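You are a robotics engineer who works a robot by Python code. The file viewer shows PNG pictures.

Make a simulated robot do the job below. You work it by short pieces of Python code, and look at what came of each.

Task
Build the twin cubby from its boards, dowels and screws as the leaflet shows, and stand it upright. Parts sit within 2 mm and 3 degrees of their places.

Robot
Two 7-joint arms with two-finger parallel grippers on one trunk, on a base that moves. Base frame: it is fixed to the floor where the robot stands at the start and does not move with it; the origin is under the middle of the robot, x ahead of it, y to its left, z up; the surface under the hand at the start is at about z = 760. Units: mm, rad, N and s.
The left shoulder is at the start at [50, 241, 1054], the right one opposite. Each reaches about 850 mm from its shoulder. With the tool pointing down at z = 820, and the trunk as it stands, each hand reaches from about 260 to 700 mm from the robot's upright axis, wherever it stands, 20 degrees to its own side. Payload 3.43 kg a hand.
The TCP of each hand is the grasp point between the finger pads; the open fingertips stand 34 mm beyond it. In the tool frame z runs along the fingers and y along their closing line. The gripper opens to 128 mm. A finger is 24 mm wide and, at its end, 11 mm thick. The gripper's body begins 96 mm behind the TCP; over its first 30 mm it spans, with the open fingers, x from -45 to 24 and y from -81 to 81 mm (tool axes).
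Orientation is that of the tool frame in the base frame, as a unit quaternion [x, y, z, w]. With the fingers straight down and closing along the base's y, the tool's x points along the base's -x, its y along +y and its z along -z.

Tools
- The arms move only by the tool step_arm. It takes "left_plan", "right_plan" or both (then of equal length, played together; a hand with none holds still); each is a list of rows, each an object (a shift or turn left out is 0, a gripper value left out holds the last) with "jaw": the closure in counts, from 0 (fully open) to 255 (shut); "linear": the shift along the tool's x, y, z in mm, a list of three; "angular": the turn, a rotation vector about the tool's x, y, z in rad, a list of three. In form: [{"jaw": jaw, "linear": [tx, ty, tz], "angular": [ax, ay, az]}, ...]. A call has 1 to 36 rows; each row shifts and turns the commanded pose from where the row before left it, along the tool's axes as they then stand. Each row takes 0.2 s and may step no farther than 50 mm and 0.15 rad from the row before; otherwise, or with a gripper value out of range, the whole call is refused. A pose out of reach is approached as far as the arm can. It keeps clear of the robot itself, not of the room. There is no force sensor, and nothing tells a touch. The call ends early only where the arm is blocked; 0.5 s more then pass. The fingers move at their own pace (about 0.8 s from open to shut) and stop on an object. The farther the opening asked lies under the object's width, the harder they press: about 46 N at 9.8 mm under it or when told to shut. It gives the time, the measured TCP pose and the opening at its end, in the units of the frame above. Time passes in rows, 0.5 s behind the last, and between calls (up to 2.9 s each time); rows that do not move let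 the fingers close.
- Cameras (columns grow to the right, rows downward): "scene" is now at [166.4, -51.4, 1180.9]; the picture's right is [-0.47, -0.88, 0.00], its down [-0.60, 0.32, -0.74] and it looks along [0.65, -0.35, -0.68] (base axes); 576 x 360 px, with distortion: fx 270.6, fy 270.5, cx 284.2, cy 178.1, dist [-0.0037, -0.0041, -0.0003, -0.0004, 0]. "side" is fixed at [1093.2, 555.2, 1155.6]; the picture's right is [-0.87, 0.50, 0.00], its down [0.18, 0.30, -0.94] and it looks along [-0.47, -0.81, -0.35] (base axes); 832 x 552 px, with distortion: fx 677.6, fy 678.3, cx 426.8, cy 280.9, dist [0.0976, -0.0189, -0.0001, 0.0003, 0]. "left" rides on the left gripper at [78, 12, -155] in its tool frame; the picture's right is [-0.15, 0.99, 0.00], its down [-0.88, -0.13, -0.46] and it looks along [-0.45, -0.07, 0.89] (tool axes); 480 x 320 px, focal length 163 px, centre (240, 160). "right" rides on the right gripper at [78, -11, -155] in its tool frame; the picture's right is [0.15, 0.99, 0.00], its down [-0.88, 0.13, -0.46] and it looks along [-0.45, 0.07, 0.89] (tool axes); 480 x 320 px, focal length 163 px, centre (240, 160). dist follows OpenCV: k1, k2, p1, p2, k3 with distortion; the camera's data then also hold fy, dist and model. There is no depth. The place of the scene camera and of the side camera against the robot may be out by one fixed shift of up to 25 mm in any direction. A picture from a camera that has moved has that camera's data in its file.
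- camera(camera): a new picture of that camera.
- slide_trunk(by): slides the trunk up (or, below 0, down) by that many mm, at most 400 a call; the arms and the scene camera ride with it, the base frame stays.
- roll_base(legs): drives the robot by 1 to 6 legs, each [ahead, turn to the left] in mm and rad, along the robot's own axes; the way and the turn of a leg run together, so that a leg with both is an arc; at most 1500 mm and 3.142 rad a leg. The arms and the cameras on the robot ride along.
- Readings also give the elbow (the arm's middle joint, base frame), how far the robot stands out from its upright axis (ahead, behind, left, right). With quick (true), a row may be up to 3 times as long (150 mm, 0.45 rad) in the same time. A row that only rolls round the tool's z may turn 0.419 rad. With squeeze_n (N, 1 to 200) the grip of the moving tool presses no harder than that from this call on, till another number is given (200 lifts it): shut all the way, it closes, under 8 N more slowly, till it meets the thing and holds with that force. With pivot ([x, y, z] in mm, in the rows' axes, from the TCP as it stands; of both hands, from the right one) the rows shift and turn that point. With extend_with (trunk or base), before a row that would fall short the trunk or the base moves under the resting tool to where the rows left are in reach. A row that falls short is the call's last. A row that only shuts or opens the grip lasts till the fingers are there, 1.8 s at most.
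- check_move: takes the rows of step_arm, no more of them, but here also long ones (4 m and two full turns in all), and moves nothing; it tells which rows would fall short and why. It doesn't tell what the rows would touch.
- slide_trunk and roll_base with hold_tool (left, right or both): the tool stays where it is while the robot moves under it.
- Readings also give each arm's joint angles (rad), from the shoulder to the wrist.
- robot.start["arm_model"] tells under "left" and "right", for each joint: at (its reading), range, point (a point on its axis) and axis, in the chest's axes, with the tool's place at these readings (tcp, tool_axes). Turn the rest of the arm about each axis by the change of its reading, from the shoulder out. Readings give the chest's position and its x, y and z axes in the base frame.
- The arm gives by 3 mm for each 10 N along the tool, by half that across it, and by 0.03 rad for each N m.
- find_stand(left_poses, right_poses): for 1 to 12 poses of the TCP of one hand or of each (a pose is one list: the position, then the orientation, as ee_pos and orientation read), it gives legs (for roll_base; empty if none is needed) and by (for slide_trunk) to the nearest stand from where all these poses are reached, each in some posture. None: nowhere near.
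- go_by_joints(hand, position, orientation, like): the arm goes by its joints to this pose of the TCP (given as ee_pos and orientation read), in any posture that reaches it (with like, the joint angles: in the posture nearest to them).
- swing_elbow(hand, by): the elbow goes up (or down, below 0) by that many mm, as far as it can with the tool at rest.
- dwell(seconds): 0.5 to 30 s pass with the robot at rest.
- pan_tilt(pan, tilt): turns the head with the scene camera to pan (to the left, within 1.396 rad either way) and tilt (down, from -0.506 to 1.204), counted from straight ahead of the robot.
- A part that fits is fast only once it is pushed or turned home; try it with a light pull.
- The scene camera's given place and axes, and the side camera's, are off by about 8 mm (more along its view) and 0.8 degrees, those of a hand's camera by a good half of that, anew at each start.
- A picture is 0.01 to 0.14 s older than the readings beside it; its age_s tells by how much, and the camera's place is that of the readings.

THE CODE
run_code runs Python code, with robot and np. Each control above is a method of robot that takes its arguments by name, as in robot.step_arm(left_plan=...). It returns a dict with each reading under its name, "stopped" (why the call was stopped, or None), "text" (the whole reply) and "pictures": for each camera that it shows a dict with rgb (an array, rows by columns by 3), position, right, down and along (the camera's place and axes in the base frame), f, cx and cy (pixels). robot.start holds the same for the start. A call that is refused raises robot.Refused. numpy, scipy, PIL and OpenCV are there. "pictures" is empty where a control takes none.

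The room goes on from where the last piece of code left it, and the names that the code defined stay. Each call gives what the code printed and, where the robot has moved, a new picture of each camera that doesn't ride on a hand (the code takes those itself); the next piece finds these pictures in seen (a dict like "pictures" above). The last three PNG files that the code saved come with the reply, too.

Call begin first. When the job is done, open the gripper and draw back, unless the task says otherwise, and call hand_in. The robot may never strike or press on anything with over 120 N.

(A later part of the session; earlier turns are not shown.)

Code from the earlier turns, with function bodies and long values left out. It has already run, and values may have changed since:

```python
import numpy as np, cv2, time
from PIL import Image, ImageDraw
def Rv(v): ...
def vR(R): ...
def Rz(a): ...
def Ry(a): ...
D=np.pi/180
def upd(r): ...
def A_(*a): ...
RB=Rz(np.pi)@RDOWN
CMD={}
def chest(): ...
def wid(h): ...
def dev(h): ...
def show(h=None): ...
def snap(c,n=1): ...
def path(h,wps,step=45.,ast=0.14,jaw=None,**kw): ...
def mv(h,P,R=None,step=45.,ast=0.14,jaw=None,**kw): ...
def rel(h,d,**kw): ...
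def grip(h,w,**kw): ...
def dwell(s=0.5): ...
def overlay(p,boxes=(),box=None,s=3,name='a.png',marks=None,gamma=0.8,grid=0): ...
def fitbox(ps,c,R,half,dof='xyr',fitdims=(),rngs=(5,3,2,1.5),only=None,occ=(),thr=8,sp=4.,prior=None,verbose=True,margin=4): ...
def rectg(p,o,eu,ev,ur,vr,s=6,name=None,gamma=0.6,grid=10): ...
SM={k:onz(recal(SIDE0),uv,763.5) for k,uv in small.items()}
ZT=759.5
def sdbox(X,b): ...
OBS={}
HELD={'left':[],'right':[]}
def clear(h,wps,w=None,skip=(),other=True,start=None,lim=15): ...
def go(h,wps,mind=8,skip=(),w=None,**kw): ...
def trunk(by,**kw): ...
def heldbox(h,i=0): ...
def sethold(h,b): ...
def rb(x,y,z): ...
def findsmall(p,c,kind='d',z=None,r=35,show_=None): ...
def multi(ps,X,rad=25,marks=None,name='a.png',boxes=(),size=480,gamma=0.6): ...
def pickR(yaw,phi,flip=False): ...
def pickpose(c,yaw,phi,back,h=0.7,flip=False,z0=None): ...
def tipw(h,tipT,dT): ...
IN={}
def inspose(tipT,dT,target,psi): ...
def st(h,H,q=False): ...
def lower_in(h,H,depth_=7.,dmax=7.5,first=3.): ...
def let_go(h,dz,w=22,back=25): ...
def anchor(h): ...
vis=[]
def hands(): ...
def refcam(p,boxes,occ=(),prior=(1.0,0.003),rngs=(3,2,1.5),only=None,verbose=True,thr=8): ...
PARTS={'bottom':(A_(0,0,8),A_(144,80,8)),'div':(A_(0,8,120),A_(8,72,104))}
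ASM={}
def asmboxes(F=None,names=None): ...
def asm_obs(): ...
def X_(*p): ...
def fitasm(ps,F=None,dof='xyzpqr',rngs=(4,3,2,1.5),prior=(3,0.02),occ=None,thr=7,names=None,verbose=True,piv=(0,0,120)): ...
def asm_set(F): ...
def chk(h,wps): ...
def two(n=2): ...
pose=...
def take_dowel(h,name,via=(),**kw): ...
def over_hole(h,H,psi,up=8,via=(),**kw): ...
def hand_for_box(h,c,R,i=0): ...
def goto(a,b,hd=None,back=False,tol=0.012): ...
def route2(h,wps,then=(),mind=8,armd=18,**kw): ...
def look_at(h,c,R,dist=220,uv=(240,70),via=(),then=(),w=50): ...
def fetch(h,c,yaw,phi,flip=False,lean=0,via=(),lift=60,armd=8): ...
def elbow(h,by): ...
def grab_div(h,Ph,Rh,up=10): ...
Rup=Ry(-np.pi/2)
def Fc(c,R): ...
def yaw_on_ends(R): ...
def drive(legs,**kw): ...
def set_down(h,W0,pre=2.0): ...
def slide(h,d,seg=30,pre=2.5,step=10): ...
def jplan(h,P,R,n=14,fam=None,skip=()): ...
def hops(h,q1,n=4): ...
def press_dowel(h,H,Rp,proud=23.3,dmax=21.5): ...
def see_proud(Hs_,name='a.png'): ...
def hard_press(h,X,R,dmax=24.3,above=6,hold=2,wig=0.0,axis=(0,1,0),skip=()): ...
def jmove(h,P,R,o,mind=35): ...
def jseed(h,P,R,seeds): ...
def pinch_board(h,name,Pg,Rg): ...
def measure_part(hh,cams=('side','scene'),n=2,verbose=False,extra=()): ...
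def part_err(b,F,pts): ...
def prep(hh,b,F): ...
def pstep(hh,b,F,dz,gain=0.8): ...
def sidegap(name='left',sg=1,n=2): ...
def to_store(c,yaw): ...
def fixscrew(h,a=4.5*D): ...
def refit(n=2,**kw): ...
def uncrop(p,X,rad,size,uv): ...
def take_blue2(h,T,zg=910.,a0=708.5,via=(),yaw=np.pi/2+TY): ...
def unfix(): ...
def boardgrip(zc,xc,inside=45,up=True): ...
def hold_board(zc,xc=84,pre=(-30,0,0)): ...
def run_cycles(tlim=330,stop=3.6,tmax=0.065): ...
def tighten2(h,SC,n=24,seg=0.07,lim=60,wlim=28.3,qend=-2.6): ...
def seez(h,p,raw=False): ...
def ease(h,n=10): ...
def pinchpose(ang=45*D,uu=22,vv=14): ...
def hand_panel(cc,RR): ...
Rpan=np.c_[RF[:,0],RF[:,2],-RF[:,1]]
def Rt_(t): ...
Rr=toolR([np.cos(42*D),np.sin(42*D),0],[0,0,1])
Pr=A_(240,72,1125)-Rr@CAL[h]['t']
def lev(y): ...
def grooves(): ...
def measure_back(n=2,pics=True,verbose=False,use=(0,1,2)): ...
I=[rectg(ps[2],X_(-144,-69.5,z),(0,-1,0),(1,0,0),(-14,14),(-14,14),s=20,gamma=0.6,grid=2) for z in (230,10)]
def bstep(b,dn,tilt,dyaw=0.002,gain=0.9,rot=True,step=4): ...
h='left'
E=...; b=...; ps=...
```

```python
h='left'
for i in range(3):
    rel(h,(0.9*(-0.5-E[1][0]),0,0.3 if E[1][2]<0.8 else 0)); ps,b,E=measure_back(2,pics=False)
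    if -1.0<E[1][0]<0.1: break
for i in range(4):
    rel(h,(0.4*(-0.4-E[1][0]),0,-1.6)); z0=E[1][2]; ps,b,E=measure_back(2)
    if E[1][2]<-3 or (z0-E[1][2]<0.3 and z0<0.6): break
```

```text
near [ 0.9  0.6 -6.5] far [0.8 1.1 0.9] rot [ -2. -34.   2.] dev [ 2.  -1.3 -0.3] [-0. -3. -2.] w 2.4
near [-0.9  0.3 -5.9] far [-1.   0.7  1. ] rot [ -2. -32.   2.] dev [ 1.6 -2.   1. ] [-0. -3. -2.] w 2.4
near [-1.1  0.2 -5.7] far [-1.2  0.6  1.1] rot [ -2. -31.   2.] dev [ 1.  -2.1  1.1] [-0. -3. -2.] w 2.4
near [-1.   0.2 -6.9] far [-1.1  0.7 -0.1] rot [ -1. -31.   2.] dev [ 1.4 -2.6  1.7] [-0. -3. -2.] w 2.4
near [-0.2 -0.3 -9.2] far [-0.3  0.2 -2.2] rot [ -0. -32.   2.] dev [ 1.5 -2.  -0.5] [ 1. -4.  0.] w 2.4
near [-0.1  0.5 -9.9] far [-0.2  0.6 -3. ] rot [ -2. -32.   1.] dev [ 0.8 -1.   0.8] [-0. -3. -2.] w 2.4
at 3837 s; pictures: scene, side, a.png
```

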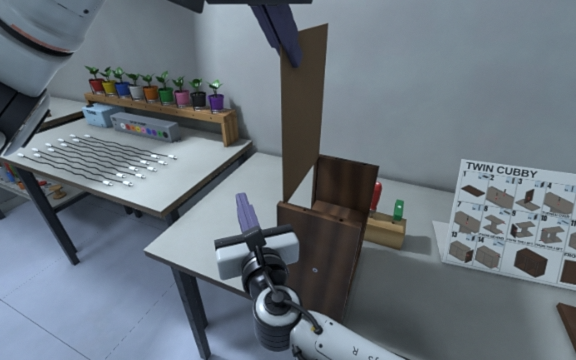

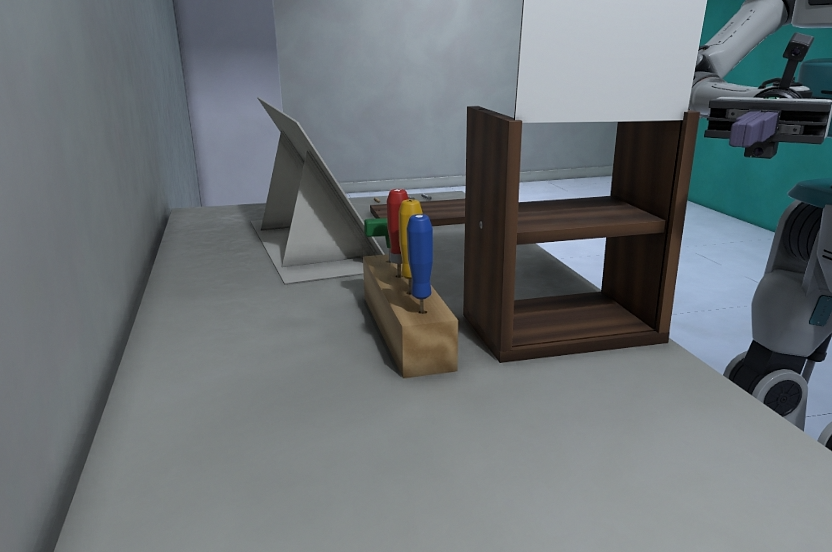

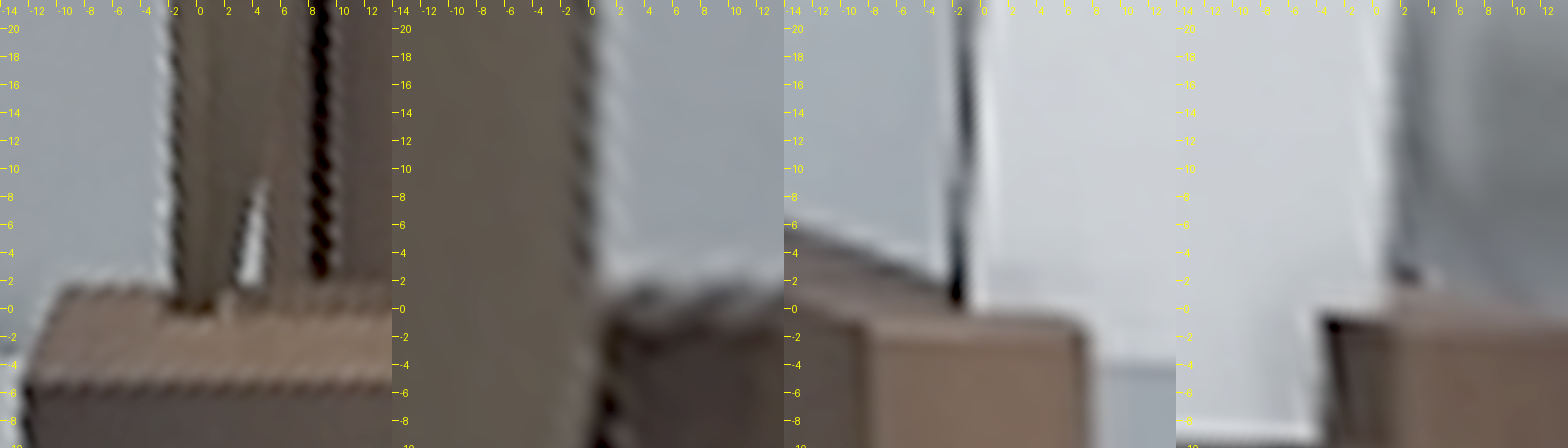

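```python
h='left'
bstep(b,(0,0.2,-12),1*D,gain=0.9,step=2); ps,b,E=measure_back(1,pics=False)
bstep(b,(0,0.2,-16),0,gain=0.9,step=2); ps,b,E=measure_back(1,pics=False)
for dz in (8,12,20,25):
    z0=E[0][2]; bstep(b,(-0.1,0.2,z0-dz),0,gain=0.9,step=6); ps,b,E=measure_back(1,pics=False)
    if z0-E[0][2]<dz*0.9-3: print('resists'); break
print(clear('left',[(CMD['left'][0]-[0,0,30],None)],lim=150))
```

```text
near [ -0.6  -0.2 -12.4] far [-0.6  0.1 -8.4] rot [ -0. -18.   1.] dev [ 1.1 -1.8  0.4] [-2. -2. -3.] w 2.4
near [ -0.2  -0.1 -15.5] far [ -0.2  -0.  -15.1] rot [ 1. -1.  0.] dev [ 0.7 -3.2  0.3] [ 1. -3. -5.] w 2.4
near [ -0.2  -0.2 -22.1] far [ -0.2   0.5 -22. ] rot [-2. -0.  3.] dev [ 1.4 -1.6  1.4] [-1. -2. -3.] w 2.4
near [ -0.3  -0.2 -32.3] far [ -0.3   0.6 -32.2] rot [-0. -1.  4.] dev [ 0.3 -1.5  1.1] [-1. -2.  1.] w 2.4
near [ -0.4  -0.1 -50.8] far [ -0.4   0.6 -51.2] rot [-0.  2.  3.] dev [ 1.  -2.6  1.6] [-2. -2.  3.] w 2.4
near [ -0.2   0.1 -73.1] far [ -0.2   0.8 -72. ] rot [-0. -5.  3.] dev [ 0.1 -3.4  1. ] [-3. -3.  1.] w 2.4
{'yellow': (115.7, 'held', 0), 'blue': (86.4, 'held', 0), 'asm_bottom': (-3.5, 'held', 0), 'asm_div': (33.0, 'held', 0), 'asm_top': (-5.9, 'held', 0), 'right_tip+': (62.8, 'held', 0), 'right_tip-': (73.0, 'held', 0), 'right_fing+': (50.2, 'held', 0), 'right_fing-': (68.2, 'held', 0), 'right_body': (67.9, 'held', 0), 'right_box': (96.0, 'held', 0), 'right_wrist': (125.2, 'held', 0), 'right_cam': (116.8, 'cam', 0), 'rack': (148.5, 'held', 0)}
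at 3843 s; pictures: scene, side
```

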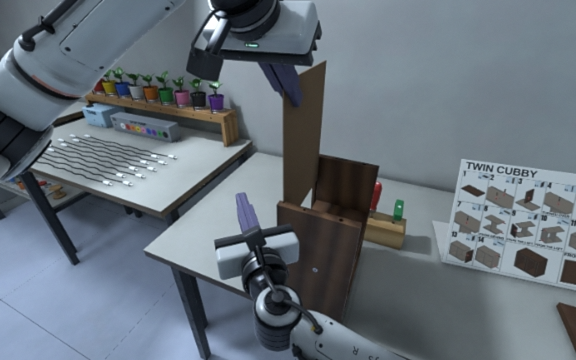

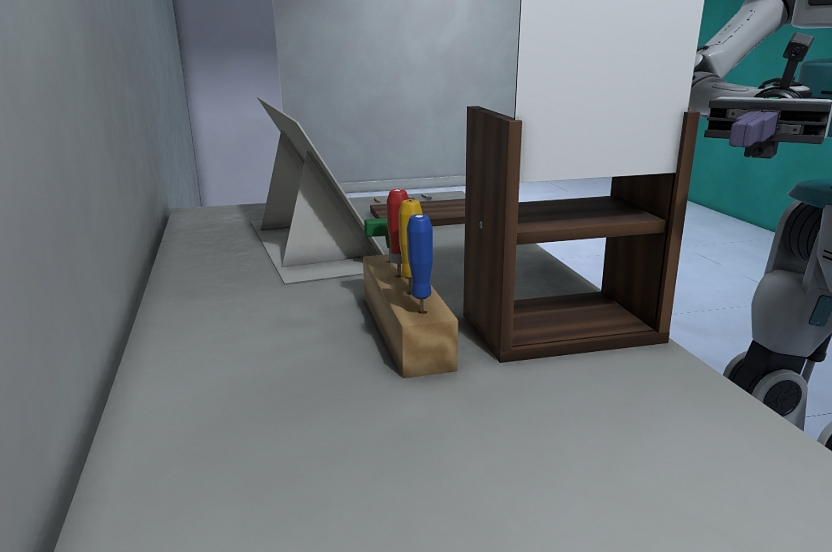

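```python
h='right'; anchor(h)
go(h,[(Pr+[-20,0,0],Rr),(A_(305,80,1050),lev(70)),(A_(320,-200,1060),lev(75))],mind=15,step=30); anchor(h)
h='left'
for dz in (30,30,30,30,30,30):
    z0=E[0][2]; P0=pose(h)[0]; Pt,Rt=hand_for_box(h,X_(-144-149.3-z0+dz,-69.7,120),Rpan)
    e=(Pt-P0)*[0.6,0.6,1]; rel(h,e,step=10); ps,b,E=measure_back(1,pics=False,use=(0,1))
    if z0-E[0][2]<dz-4 or dev(h)[0][2]>5: print('resists'); break
show(h)
HELD_=HELD[h]; HELD[h]=[]; print([(dz,clear(h,[(pose(h)[0]-[0,0,dz],pose(h)[1])],start=pose(h),lim=30,w=14)) for dz in (10,20,25,30)]); HELD[h]=HELD_
```

```text
near [  -0.3    0.4 -103.1] far [  -0.3    0.6 -103.2] rot [1. 0. 1.] dev [-0.8 -1.2  2. ] [-4. -0.  1.] w 2.4
near [  -0.6    0.1 -133.9] far [  -0.6   -0.3 -134.1] rot [-2.  1. -1.] dev [ 0.5 -2.2  2.5] [-2.  2. -2.] w 2.4
near [  -0.7   -0.1 -163.3] far [  -0.7   -0.1 -163.7] rot [-1.  2.  0.] dev [ 0.  -3.   1.7] [-2. -0.  2.] w 2.4
near [  -0.4    1.5 -191.4] far [  -0.4    0.9 -191.4] rot [ 2. -0. -2.] dev [ 0.1 -2.   3. ] [-6. -1. -2.] w 2.4
near [  -0.7    1.8 -221.6] far [  -0.7    1.8 -222.1] rot [ 7.  2. -0.] dev [-0.9 -3.4  3.8] [ 1. -2.  1.] w 2.4
near [  -1.2    2.2 -251.6] far [  -1.2    1.1 -252.2] rot [ 8.  3. -5.] dev [-1.2 -2.4  2.2] [ 0. -2. -2.] w 2.4
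left p [ 407.1   88.3 1094.3] x [-0.71 -0.   -0.71] z [ 0.71  0.   -0.71] w 2.4 q [ 1.36  0.87 -1.18  2.    0.85 -1.45  1.05] elb [  94.  339. 1185.] dev [-1.2 -2.4  2.2] [ 0. -2. -2.]mrad
[(10, {'asm_top': (14.5, 'tip+', 0)}), (20, {'asm_top': (8.0, 'tip+', 0)}), (25, {'asm_top': (5.8, 'fing-', 0)}), (30, {'asm_top': (0.8, 'fing-', 0)})]
at 3853 s; pictures: scene, side
```

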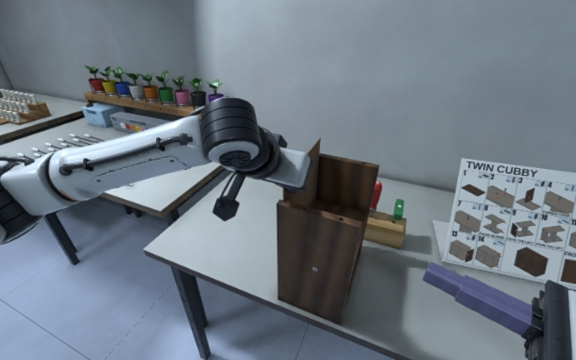

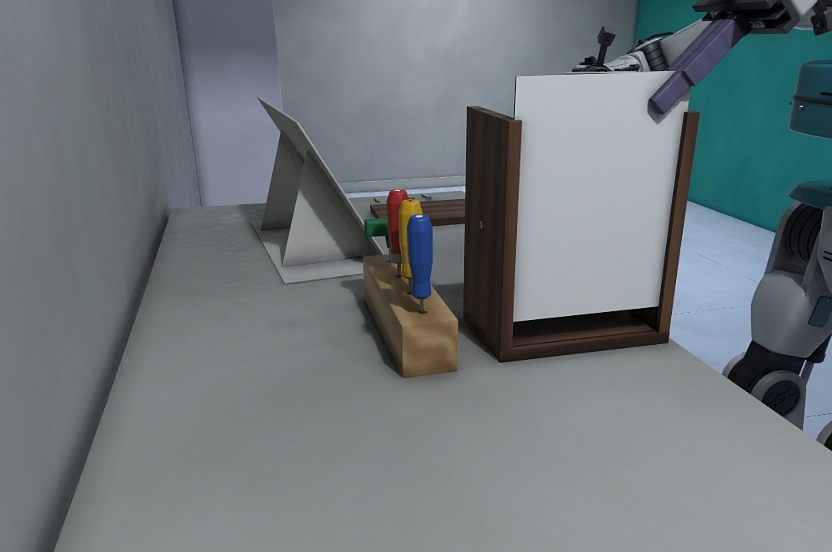

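```python
h='left'; rel(h,(0.5,0.8,-25),step=8); ps,b,E=measure_back(1,pics=False,use=(0,1))
grip(h,7); dwell(0.5); grip(h,14); HELD[h]=[]; anchor(h)
z=CMD[h][1][:,2]; path(h,[(CMD[h][0]-z*30+[0,0,15],None),(CMD[h][0]-z*80+[0,0,40],None)],step=15); anchor(h)
def see_back(name='a.png'):
    p=snap('side',4); c,R=ASM['F']
    I=[rectg(p,X_(-144,-71,z),(-1,0,0),(0,0,1),(-16,16),(-8,26),s=14,gamma=0.7,grid=2) for z in (24,216)]
    I+=[rectg(p,X_(144,-71,z),(-1,0,0),(0,0,1),(-16,16),(-17,17),s=14,gamma=0.7,grid=2) for z in (120,)]
    Image.fromarray(np.hstack(I)).save(name); return p
p=see_back()
```

```text
near [  -1.2    2.  -276.2] far [  -1.3    1.1 -276.8] rot [ 8.  2. -5.] dev [-1.3 -2.6  4.5] [ 0.  2. -3.] w 2.4
at 3858 s; pictures: scene, side, a.png
```

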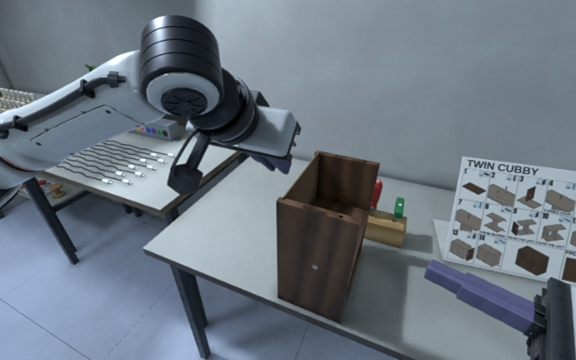

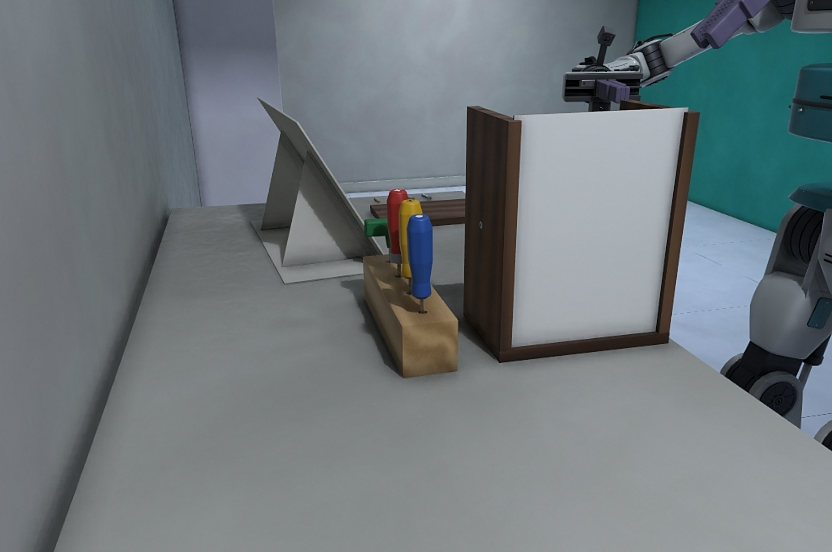

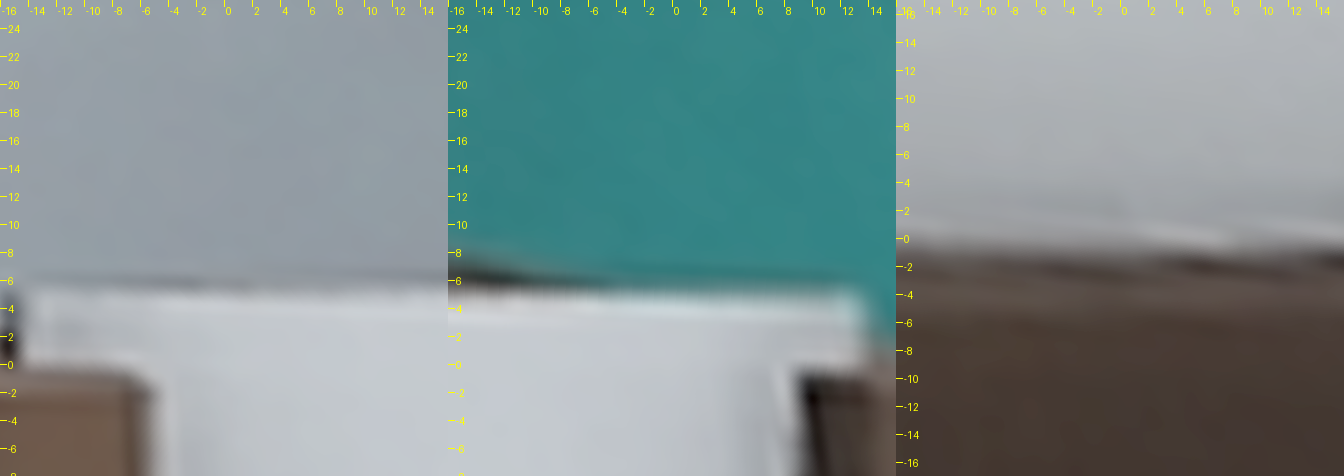

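```python
PARTS['back']=(A_(0.3,-69.5,120),A_(149.4,1.5,109.)); asm_obs()
r=upd(robot.pan_tilt(pan=0.0,tilt=0.8))
anchor('left'); anchor('right')
route2('left',[(rb(400,330,1150),Rz(150*D)@RB)],mind=15)
route2('right',[(rb(380,-300,1150),Rz(30*D)@RB)],mind=15)
goto(92,3,0.); show()
ps=refit(2); overlay(ps[1],asmboxes(),s=2,name='b.png',marks=[X_(-144,45,8),X_(-144,45,232),X_(-144,-25,8),X_(-144,-25,232)])
```

```text
arm (243, 'wrist', 'asm_top') now (267, 'wrist', 'asm_top') q [ 1.82  1.13 -1.33  1.88  1.83 -1.98  0.3 ]
arm (319, 'wrist', 'asm_top') now (437, 'wrist', 'asm_top') q [ 1.88  1.11 -1.37  1.96 -1.24  1.95  0.41]
base [-168.77 -127.82    0.46] 
base [80.12  0.44  0.46] 
base [89.95 -0.79  0.  ] 
left p [ 482.1  323.8 1145.9] x [-0.87  0.5  -0.  ] z [ 0. -0. -1.] w 14.1 q [ 1.81  1.13 -1.33  1.88  1.82 -1.97  0.3 ] elb [ 279.  507. 1262.] dev [0. 0. 0.] [0. 0. 0.]mrad
right p [ 460.4 -304.7 1149.7] x [ 0.87  0.5  -0.  ] z [-0. -0. -1.] w 0.0 q [ 1.87  1.11 -1.37  1.96 -1.24  1.95  0.4 ] elb [ 278. -515. 1271.] dev [0. 0. 0.] [0. 0. 0.]mrad
t 3871.2 base [89.95 -0.79  0.  ] chestz 1219.8 stopped None
fitasm n [406, 378] med 0.14 inl 0.96 dx [ 0.1  0.4 -0.3 -0.2 -0.  -0.5]
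centre [495.1  18.9 919.1] tilt [ 0. -0.]
at 3871 s; pictures: scene, side, b.png
```

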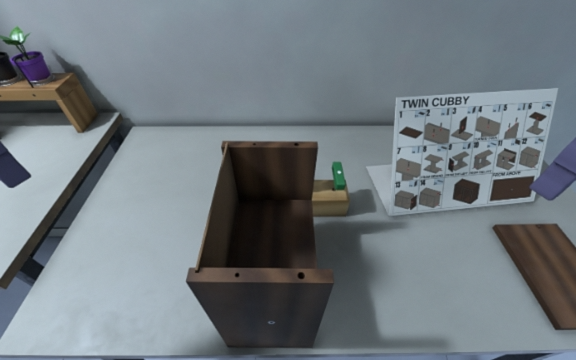

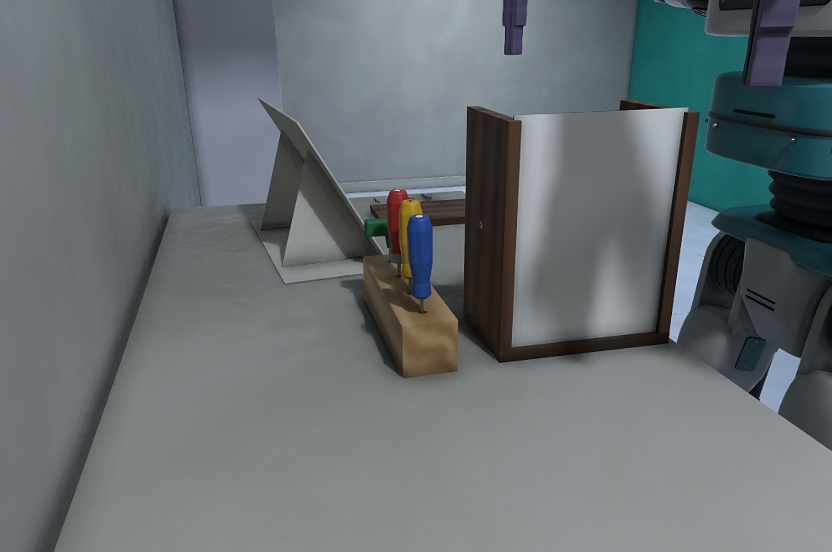

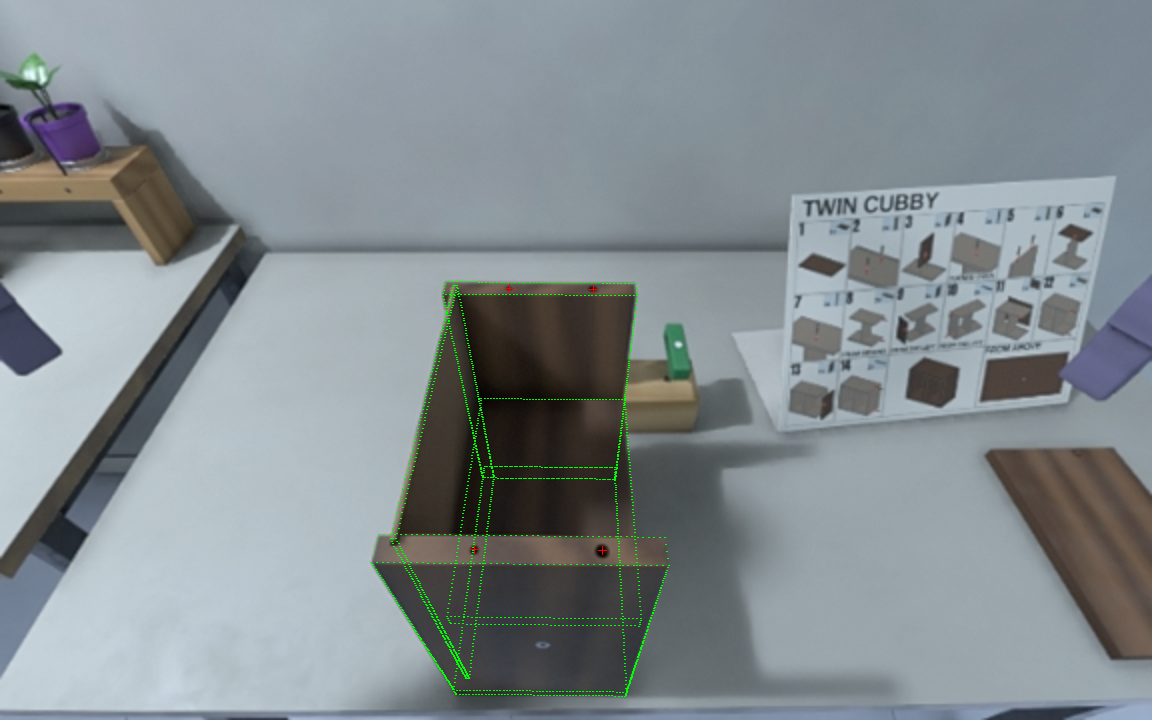

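```python
def flatF(F):
    R=F[1]; yw=np.arctan2(-R[1,2],-R[0,2]); c=F[0]+R@A_(0,0,120); return Fc(A_(c[0],c[1],ZT+160),Rz(yw)@Ry(np.pi)@R0_)
R0_=Rz(np.pi)@Rup
def refit(n=2,**kw):
    ps=two(n); F=fitasm(ps,F=flatF(ASM['F']),dof='xyr',**kw); asm_set(F)
    print('centre',X_(0,0,120).round(1),'yaw %.2f'%(np.arctan2(-F[1][1,2],-F[1][0,2])/D)); return ps
ps=refit(2)
h='right'; anchor(h); trunk(-70)
Rl=pickR(-81*D,25*D,True)
p=look_at(h,A_(560,-795),Rl,dist=200,uv=(240,70),via=[(A_(480,-420,950),Rz(30*D)@RB),(A_(470,-650,900),pickR(-81*D,15*D,True))],w=90)
vis=[]; SM={}
for nm,c_,k in (('d7',(573,-793),'d'),('d8',(615,-793),'d'),('s5',(490,-798),'s'),('s6',(534,-798),'s')):
    ce,ang,L,wd=findsmall(p,c_,k,show_=vis); SM[nm]=(ce,ang); print(nm,ce.round(1),round(ang/D,1),round(L,1),round(wd,1))
Image.fromarray(np.hstack(vis)).save('b.png'); overlay(p,s=2.5,name='a.png'); show(h)
```

```text
fitasm n [406, 377] med 0.18 inl 0.93 dx [0.  0.1 0. ]
centre [495.1  18.9 919.5] yaw -0.26
chest z 1149.8 
Traceback (most recent call last):
  File "code324", line 10, in <module>
    p=look_at(h,A_(560,-795),Rl,dist=200,uv=(240,70),via=[(A_(480,-420,950),Rz(30*D)@RB),(A_(470,-650,900),pickR(-81*D,15*D,True))],w=90)
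  File "code170", line 22, in look_at
    P=campose(h,A_(c[0],c[1],ZT+4),R,dist,uv=uv); anchor(h); route2(h,list(via)+[(P,R)],then=then); return snap(h,3)
                                                             ~~~~~~^^^^^^^^^^^^^^^^^^^^^^^^^^^^^^^
  File "code170", line 16, in route2
    if w is None: route(h,wps,then=then,mind=mind)
                  ~~~~~^^^^^^^^^^^^^^^^^^^^^^^^^^^
Stop: [('right hand would fall short: row 18, 19 (row 18: the arm is stretched; short by 30.0 mm and 0.017 rad; no clear posture reaches the last pose from here; it does with the ', {}), ('right hand would fall short: row 17, 18, 19, 20, 21, 22, 23, 24 (row 17: joint 6, 7 at its end (1 is at the shoulder); short by 4.0 mm and 0.14 rad; no clear posture reac', {})]
at 3874 s; pictures: scene, side
```

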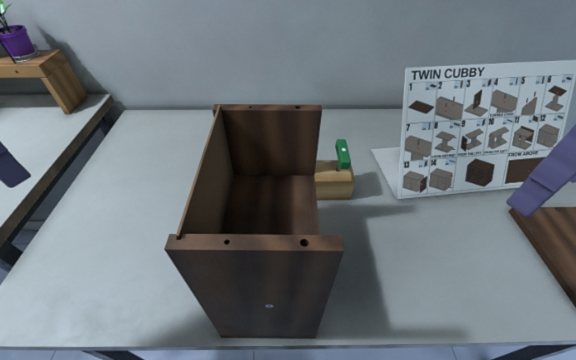

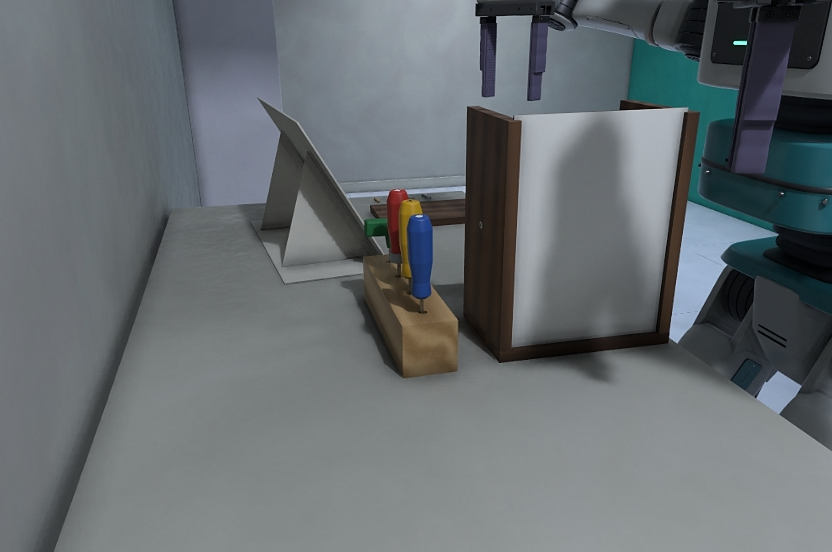

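```python
h='right'; anchor(h)
p=look_at(h,A_(560,-795),pickR(-70*D,45*D,True),dist=190,uv=(240,70),via=[(A_(480,-420,950),Rz(30*D)@RB),(A_(470,-650,900),pickR(-81*D,15*D,True))],w=90)
vis=[]; SM={}
for nm,c_,k in (('d7',(573,-793),'d'),('d8',(615,-793),'d'),('s5',(490,-798),'s'),('s6',(534,-798),'s')):
    ce,ang,L,wd=findsmall(p,c_,k,show_=vis); SM[nm]=(ce,ang); print(nm,ce.round(1),round(ang/D,1),round(L,1),round(wd,1))
Image.fromarray(np.hstack(vis)).save('b.png'); overlay(p,s=2.5,name='a.png'); show(h)
for nm in ('d7','d8'):
    P,R=pickpose(SM[nm][0],-82*D,50*D,10.5,flip=True); print(chk(h,[(P+[0,0,80],R),(P,R)])[:200],clear(h,[(P+[0,0,80],R),(P,R)],w=24,skip=('table',nm),lim=30))
```

```text
arm (153, 'wrist', 'S2') now (153, 'wrist', 'S2') q [ 1.33  1.12 -1.74  0.7  -2.11  0.78 -1.94]
d7 [ 574.  -793.2  763.5] -79.3 33.4 8.1
d8 [ 615.6 -793.3  763.5] -78.3 33.8 8.8
s5 [ 491.3 -804.9  763.5] -76.8 32.3 6.1
s6 [ 534.3 -804.7  763.5] -78.5 31.1 4.7
right p [ 584.6 -815.2  850.2] x [-0.24  0.66 -0.71] z [ 0.24 -0.66 -0.71] w 89.2 q [ 1.33  1.12 -1.74  0.7  -2.11  0.78 -1.94] elb [ 279. -515. 1108.] dev [0. 0. 0.] [0. 0. 0.]mrad
every row is in reach {'d8': (12.1, 'tip+', 1), 's6': (14.9, 'tip-', 1), 'S2': (27.4, 'cam', 1)}
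every row is in reach {'d7': (14.5, 'tip-', 1), 'S2': (27.4, 'cam', 1)}
at 3878 s; pictures: scene, side, b.png, a.png
```

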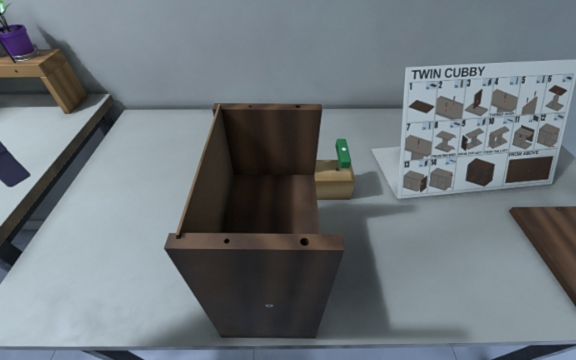

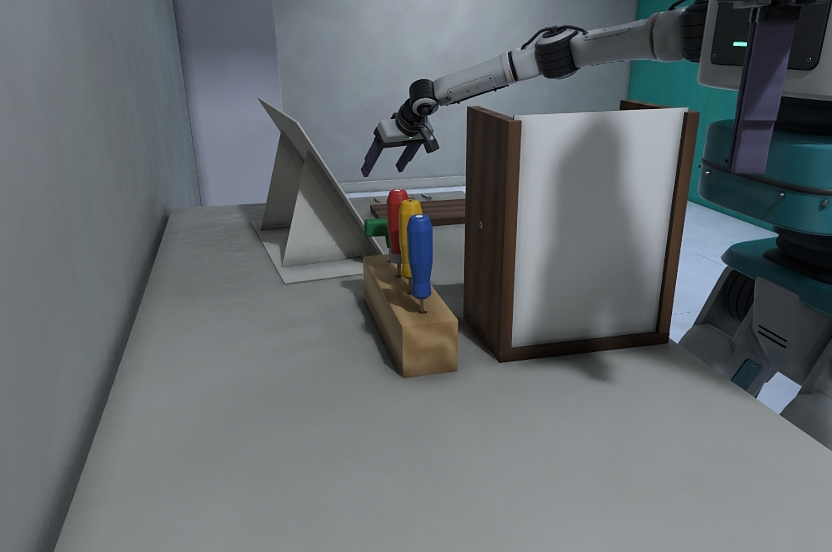

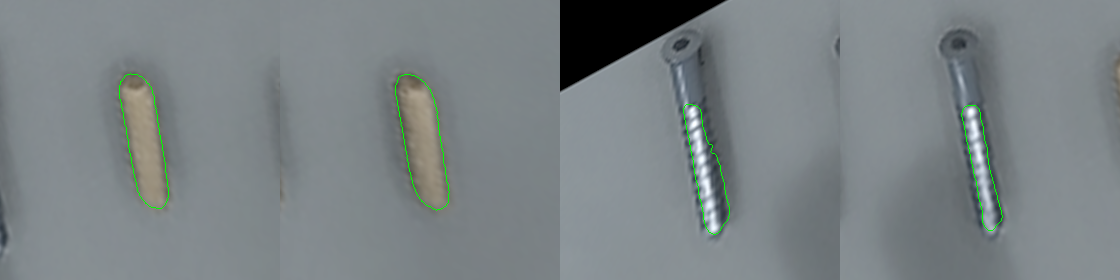

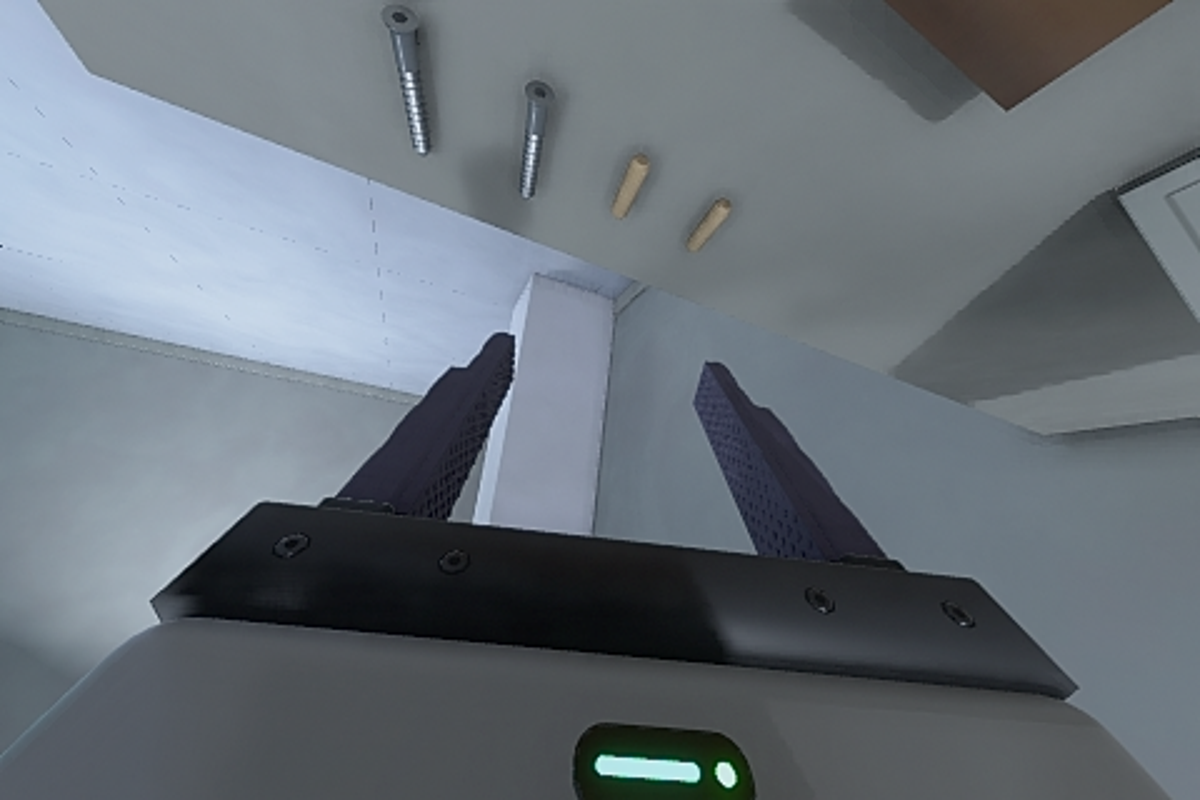

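```python
h='right'; anchor(h)
SM={'d7':(A_(574,-793.2),-80*D),'d8':(A_(615.6,-793.3),-79*D),'s5':(A_(489.4,-798.1),-80.2*D),'s6':(A_(532.8,-798.1),-80*D)}
w=take_dowel(h,'d7'); assert 5<w<9
def to_hole(H,psi,mid):
    h='right'; anchor(h); tipT,dT,L=IN[h]; P,R=inspose(tipT,dT,H,psi)
    route2(h,[(A_(460,-650,900),pickR(-81*D,15*D,True)),(A_(480,-420,950),Rz(30*D)@RB)])
    if chest()[0][2]<1200: trunk(1222-chest()[0][2])
    P,R=over_hole(h,H,psi,up=6,via=[(mid,R)]); show(h); st(h,H)
    ps=[snap('side',3),snap('scene',3)]; t,d=tipw(h,*IN[h][:2])
    multi(ps,H+[0,0,12],24,marks=[H,t,t-d*L/2,t-d*L],name='a.png',size=640); return ps
H=X_(-144,45,8); ps=to_hole(H,85*D,A_(520,-280,1160))
```

```text
picked w 5.9 5.9 tipT [-7.5  0.  51.6] [-0.64 -0.    0.77]
arm (156, 'wrist', 'S2') now (261, 'upper', 'asm_top') q [ 1.51  1.38 -1.4   1.89 -1.55  1.68 -0.02]
chest z 1221.3 
right p [ 605.9  -52.8 1114.3] x [0.06 0.77 0.64] z [ 0.05  0.64 -0.77] w 5.9 q [ 1.58  0.64 -1.34  1.53 -1.18  1.24 -0.63] elb [ 394. -414. 1226.] dev [-1.5  0.  -1.3] [-0. -0.  6.]mrad
tip-H [1.1 0.7 6.3] dev [-1.5  0.  -1.3] [-0. -0.  6.] w 5.9
at 3902 s; pictures: scene, side, a.png
```

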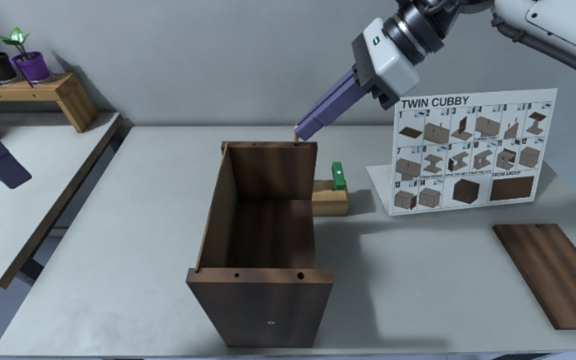

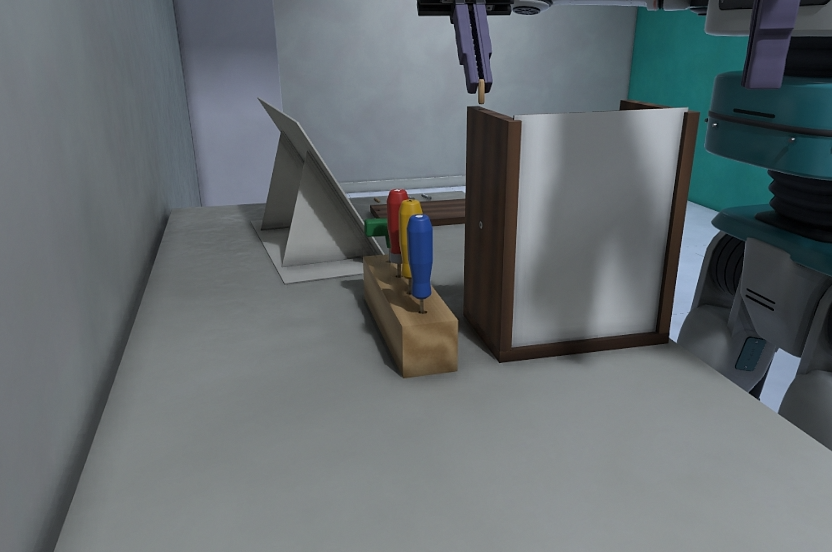

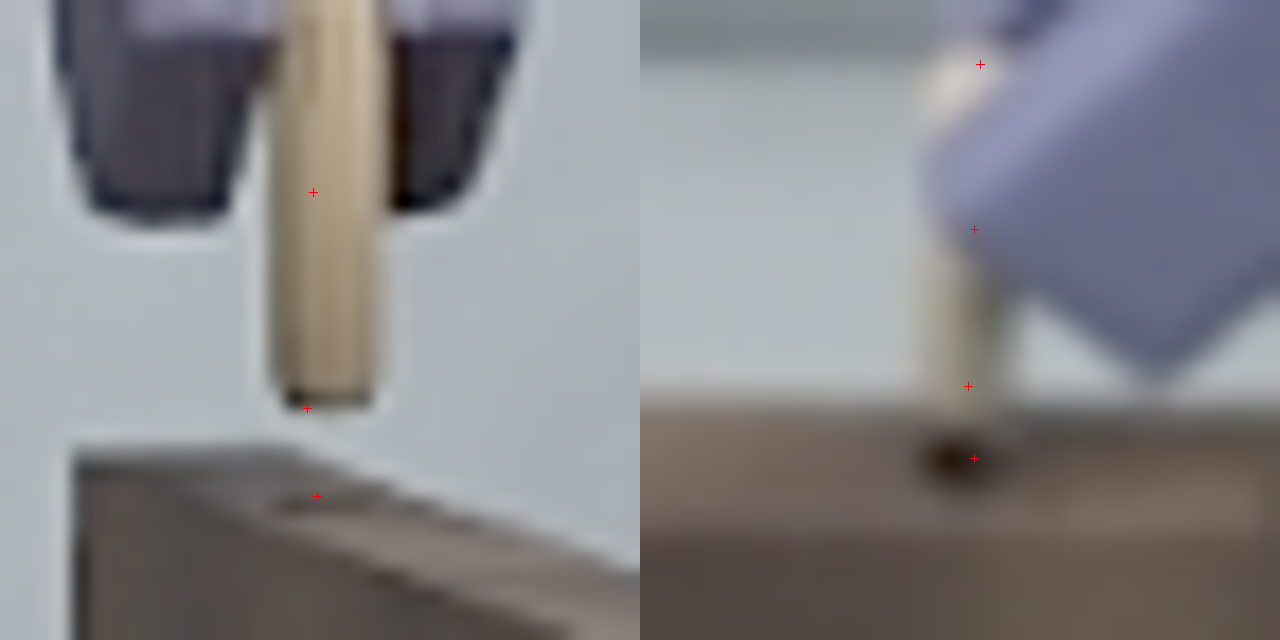

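```python
h='right'; H2=H+A_(1.0,0.6,0)
e,dz=lower_in(h,H2,depth_=6.5,dmax=7.5)
ps=[snap('side',2),snap('scene',2)]; multi(ps,H+[0,0,12],24,marks=[H],name='a.png',size=500)
```

```text
tip-H [-0.4 -0.4  4.8] dev [-0.8 -1.3  0.4] [1. 0. 2.] w 5.9
[[-0.4, 0.6, 2.3, -0.3], [0.1, -1.2, -0.9, -1.7], [-0.2, 0.4, 0.1, 1.1], [-0.3, -1.2, -2.7, 0.0], [-0.3, 0.3, -2.5, 2.0], [-1.3, -0.9, -3.8, 2.4], [-1.3, -1.0, -4.0, 4.0], [-0.1, 0.6, -3.4, 6.3], [0.7, -0.4, -5.0, 6.5], [-2.0, 0.9, -5.7, 7.5]]
at 3908 s; pictures: scene, side, a.png
```

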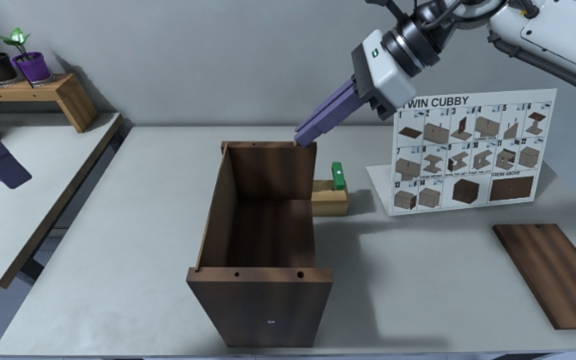

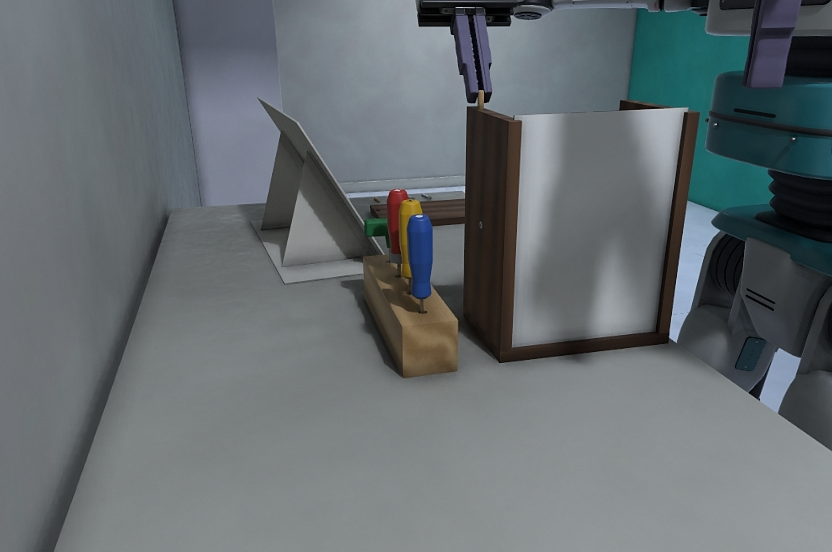

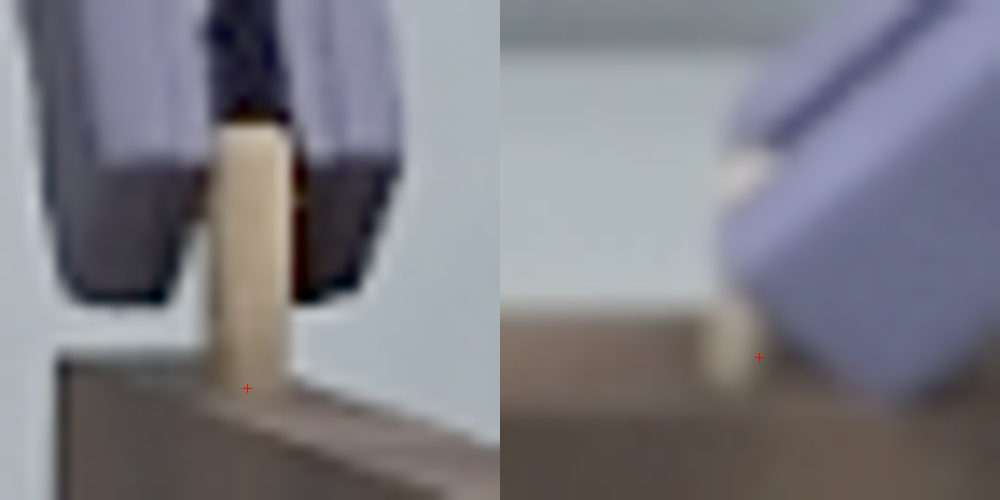

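```python
h='right'; let_go(h,dz); anchor(h); rel(h,(0,-30,15)); anchor(h)
OBS['dowF']=(H+[0,0,12],np.eye(3),A_(4,4,12.5))
ps=refit(1); multi(ps,H+[0,0,12],24,marks=[H],name='b.png',size=400)
route2(h,[(A_(520,-280,1160),CMD[h][1]),(A_(480,-420,1020),Rz(30*D)@RB)]); trunk(-70)
P,R=pickpose(SM['d8'][0],SM['d8'][1],50*D,10.5,flip=True)
route2(h,[(A_(480,-650,900),pickR(-81*D,15*D,True))],then=[(P+[0,0,80],R),(P+[0,0,5],R)])
w=take_dowel(h,'d8'); assert 5<w<9
H=X_(-144,45,232); ps=to_hole(H,100*D,A_(470,-280,1160))
```

```text
dev jump right [-3.2 -1.   7.5] [-3.1 -1.   1. ] rows 1
fitasm n [407, 379] med 0.16 inl 0.94 dx [0.4 0.7 0.3]
centre [495.5  19.6 919.5] yaw -0.08
arm (252, 'wrist', 'asm_bottom') now (287, 'upper', 'asm_top') q [ 1.49  1.38 -1.37  1.88 -1.54  1.69 -0.02]
chest z 1154.0 
arm (87, 'wrist', 'S2') now (248, 'wrist', 'S2') q [ 1.34  1.5  -1.41  1.44 -1.83  1.45 -1.77]
picked w 6.2 5.9 tipT [-7.3  0.  50. ] [-0.65 -0.    0.76]
arm (159, 'wrist', 'S2') now (265, 'upper', 'asm_top') q [ 1.32  1.37 -1.22  1.89 -1.59  1.68 -0.01]
chest z 1219.8 
right p [ 388.   -52.  1112.2] x [-0.13  0.76  0.64] z [-0.12  0.63 -0.77] w 5.9 q [ 1.42  0.89 -1.13  2.26 -1.17  1.23 -0.37] elb [ 343. -478. 1198.] dev [-2.2  0.2 -1.1] [-4.  2. -3.]mrad
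tip-H [-0.4 -0.8  5.7] dev [-2.2  0.2 -1.1] [-4.  2. -3.] w 5.9
at 3940 s; pictures: scene, side, b.png, a.png
```

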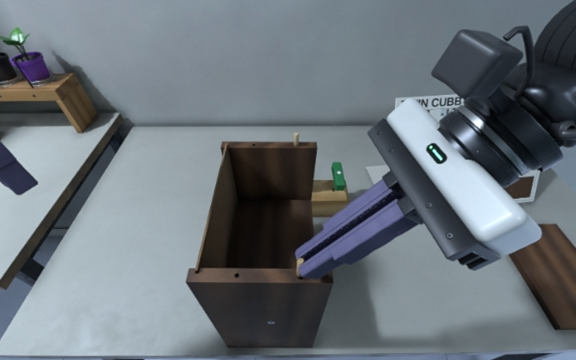

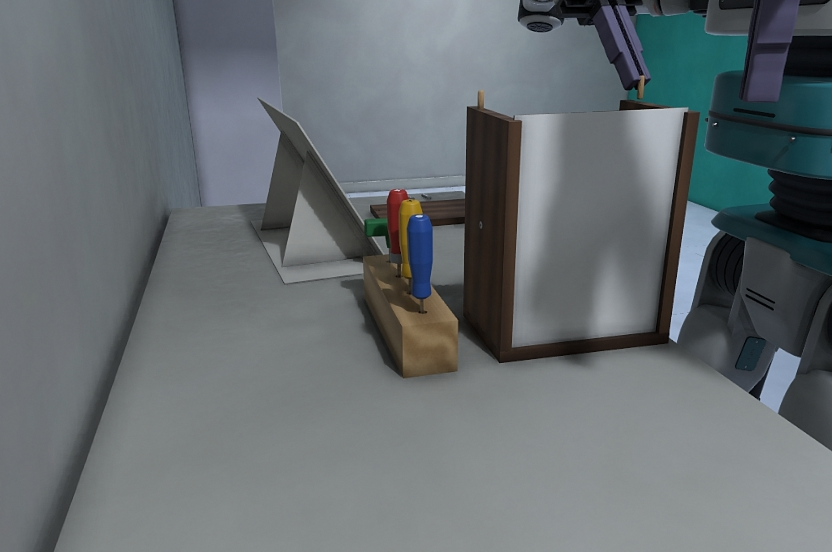

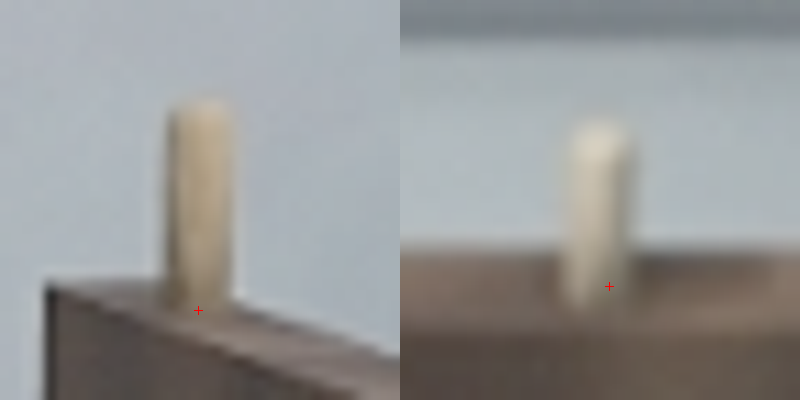

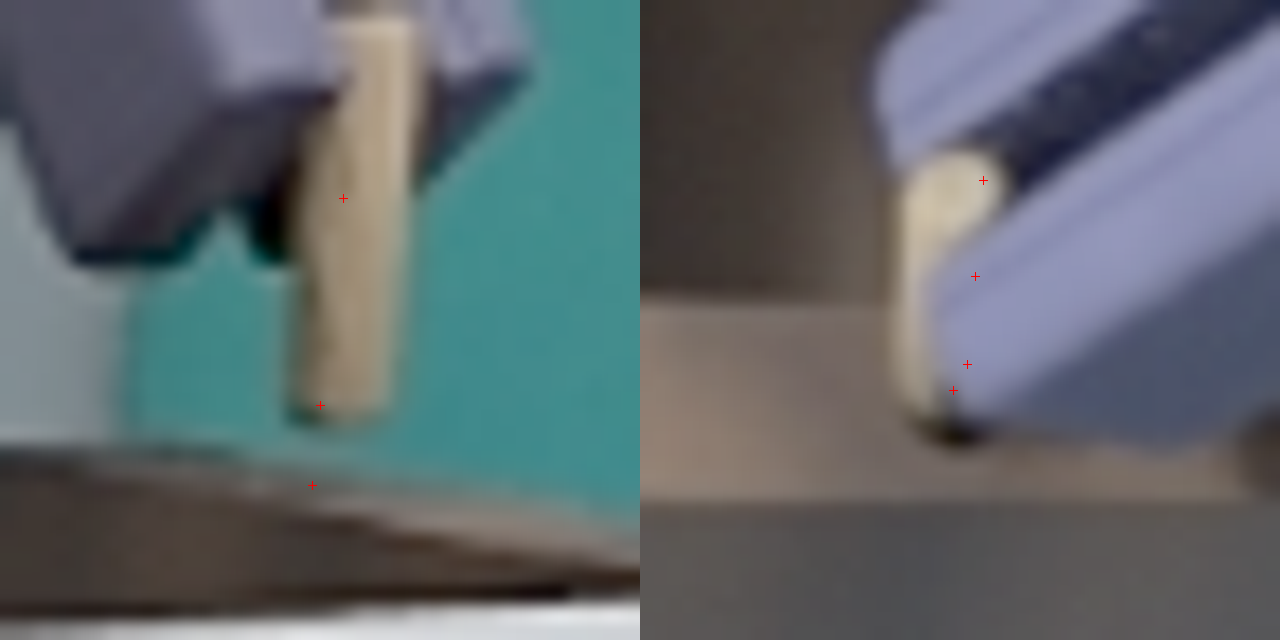

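```python
h='right'; P,R=pose(h); tipT,dT,L=IN[h]; IN[h]=(tipT+R.T@A_(-0.45,2.0,-1.3),dT,L)
e,dz=lower_in(h,H,depth_=6.5,dmax=7.5)
ps=[snap('side',2),snap('scene',2)]; multi(ps,H+[0,0,12],24,marks=[H],name='a.png',size=500)
```

```text
tip-H [ 0.5 -0.   5.2] dev [-1.2  1.5  1.1] [-4.  2. -3.] w 5.9
[[0.9, 0.1, 1.8, -0.5], [0.5, -0.5, 1.2, 0.7], [-0.8, 0.4, -0.2, 1.1], [1.9, -0.1, -3.1, -0.0], [1.5, -0.1, -3.5, 1.3], [-0.3, 1.2, -4.6, 2.0], [-0.4, 1.2, -4.8, 3.5], [0.6, -0.5, -7.6, 2.4]]
at 3947 s; pictures: scene, side, a.png
```

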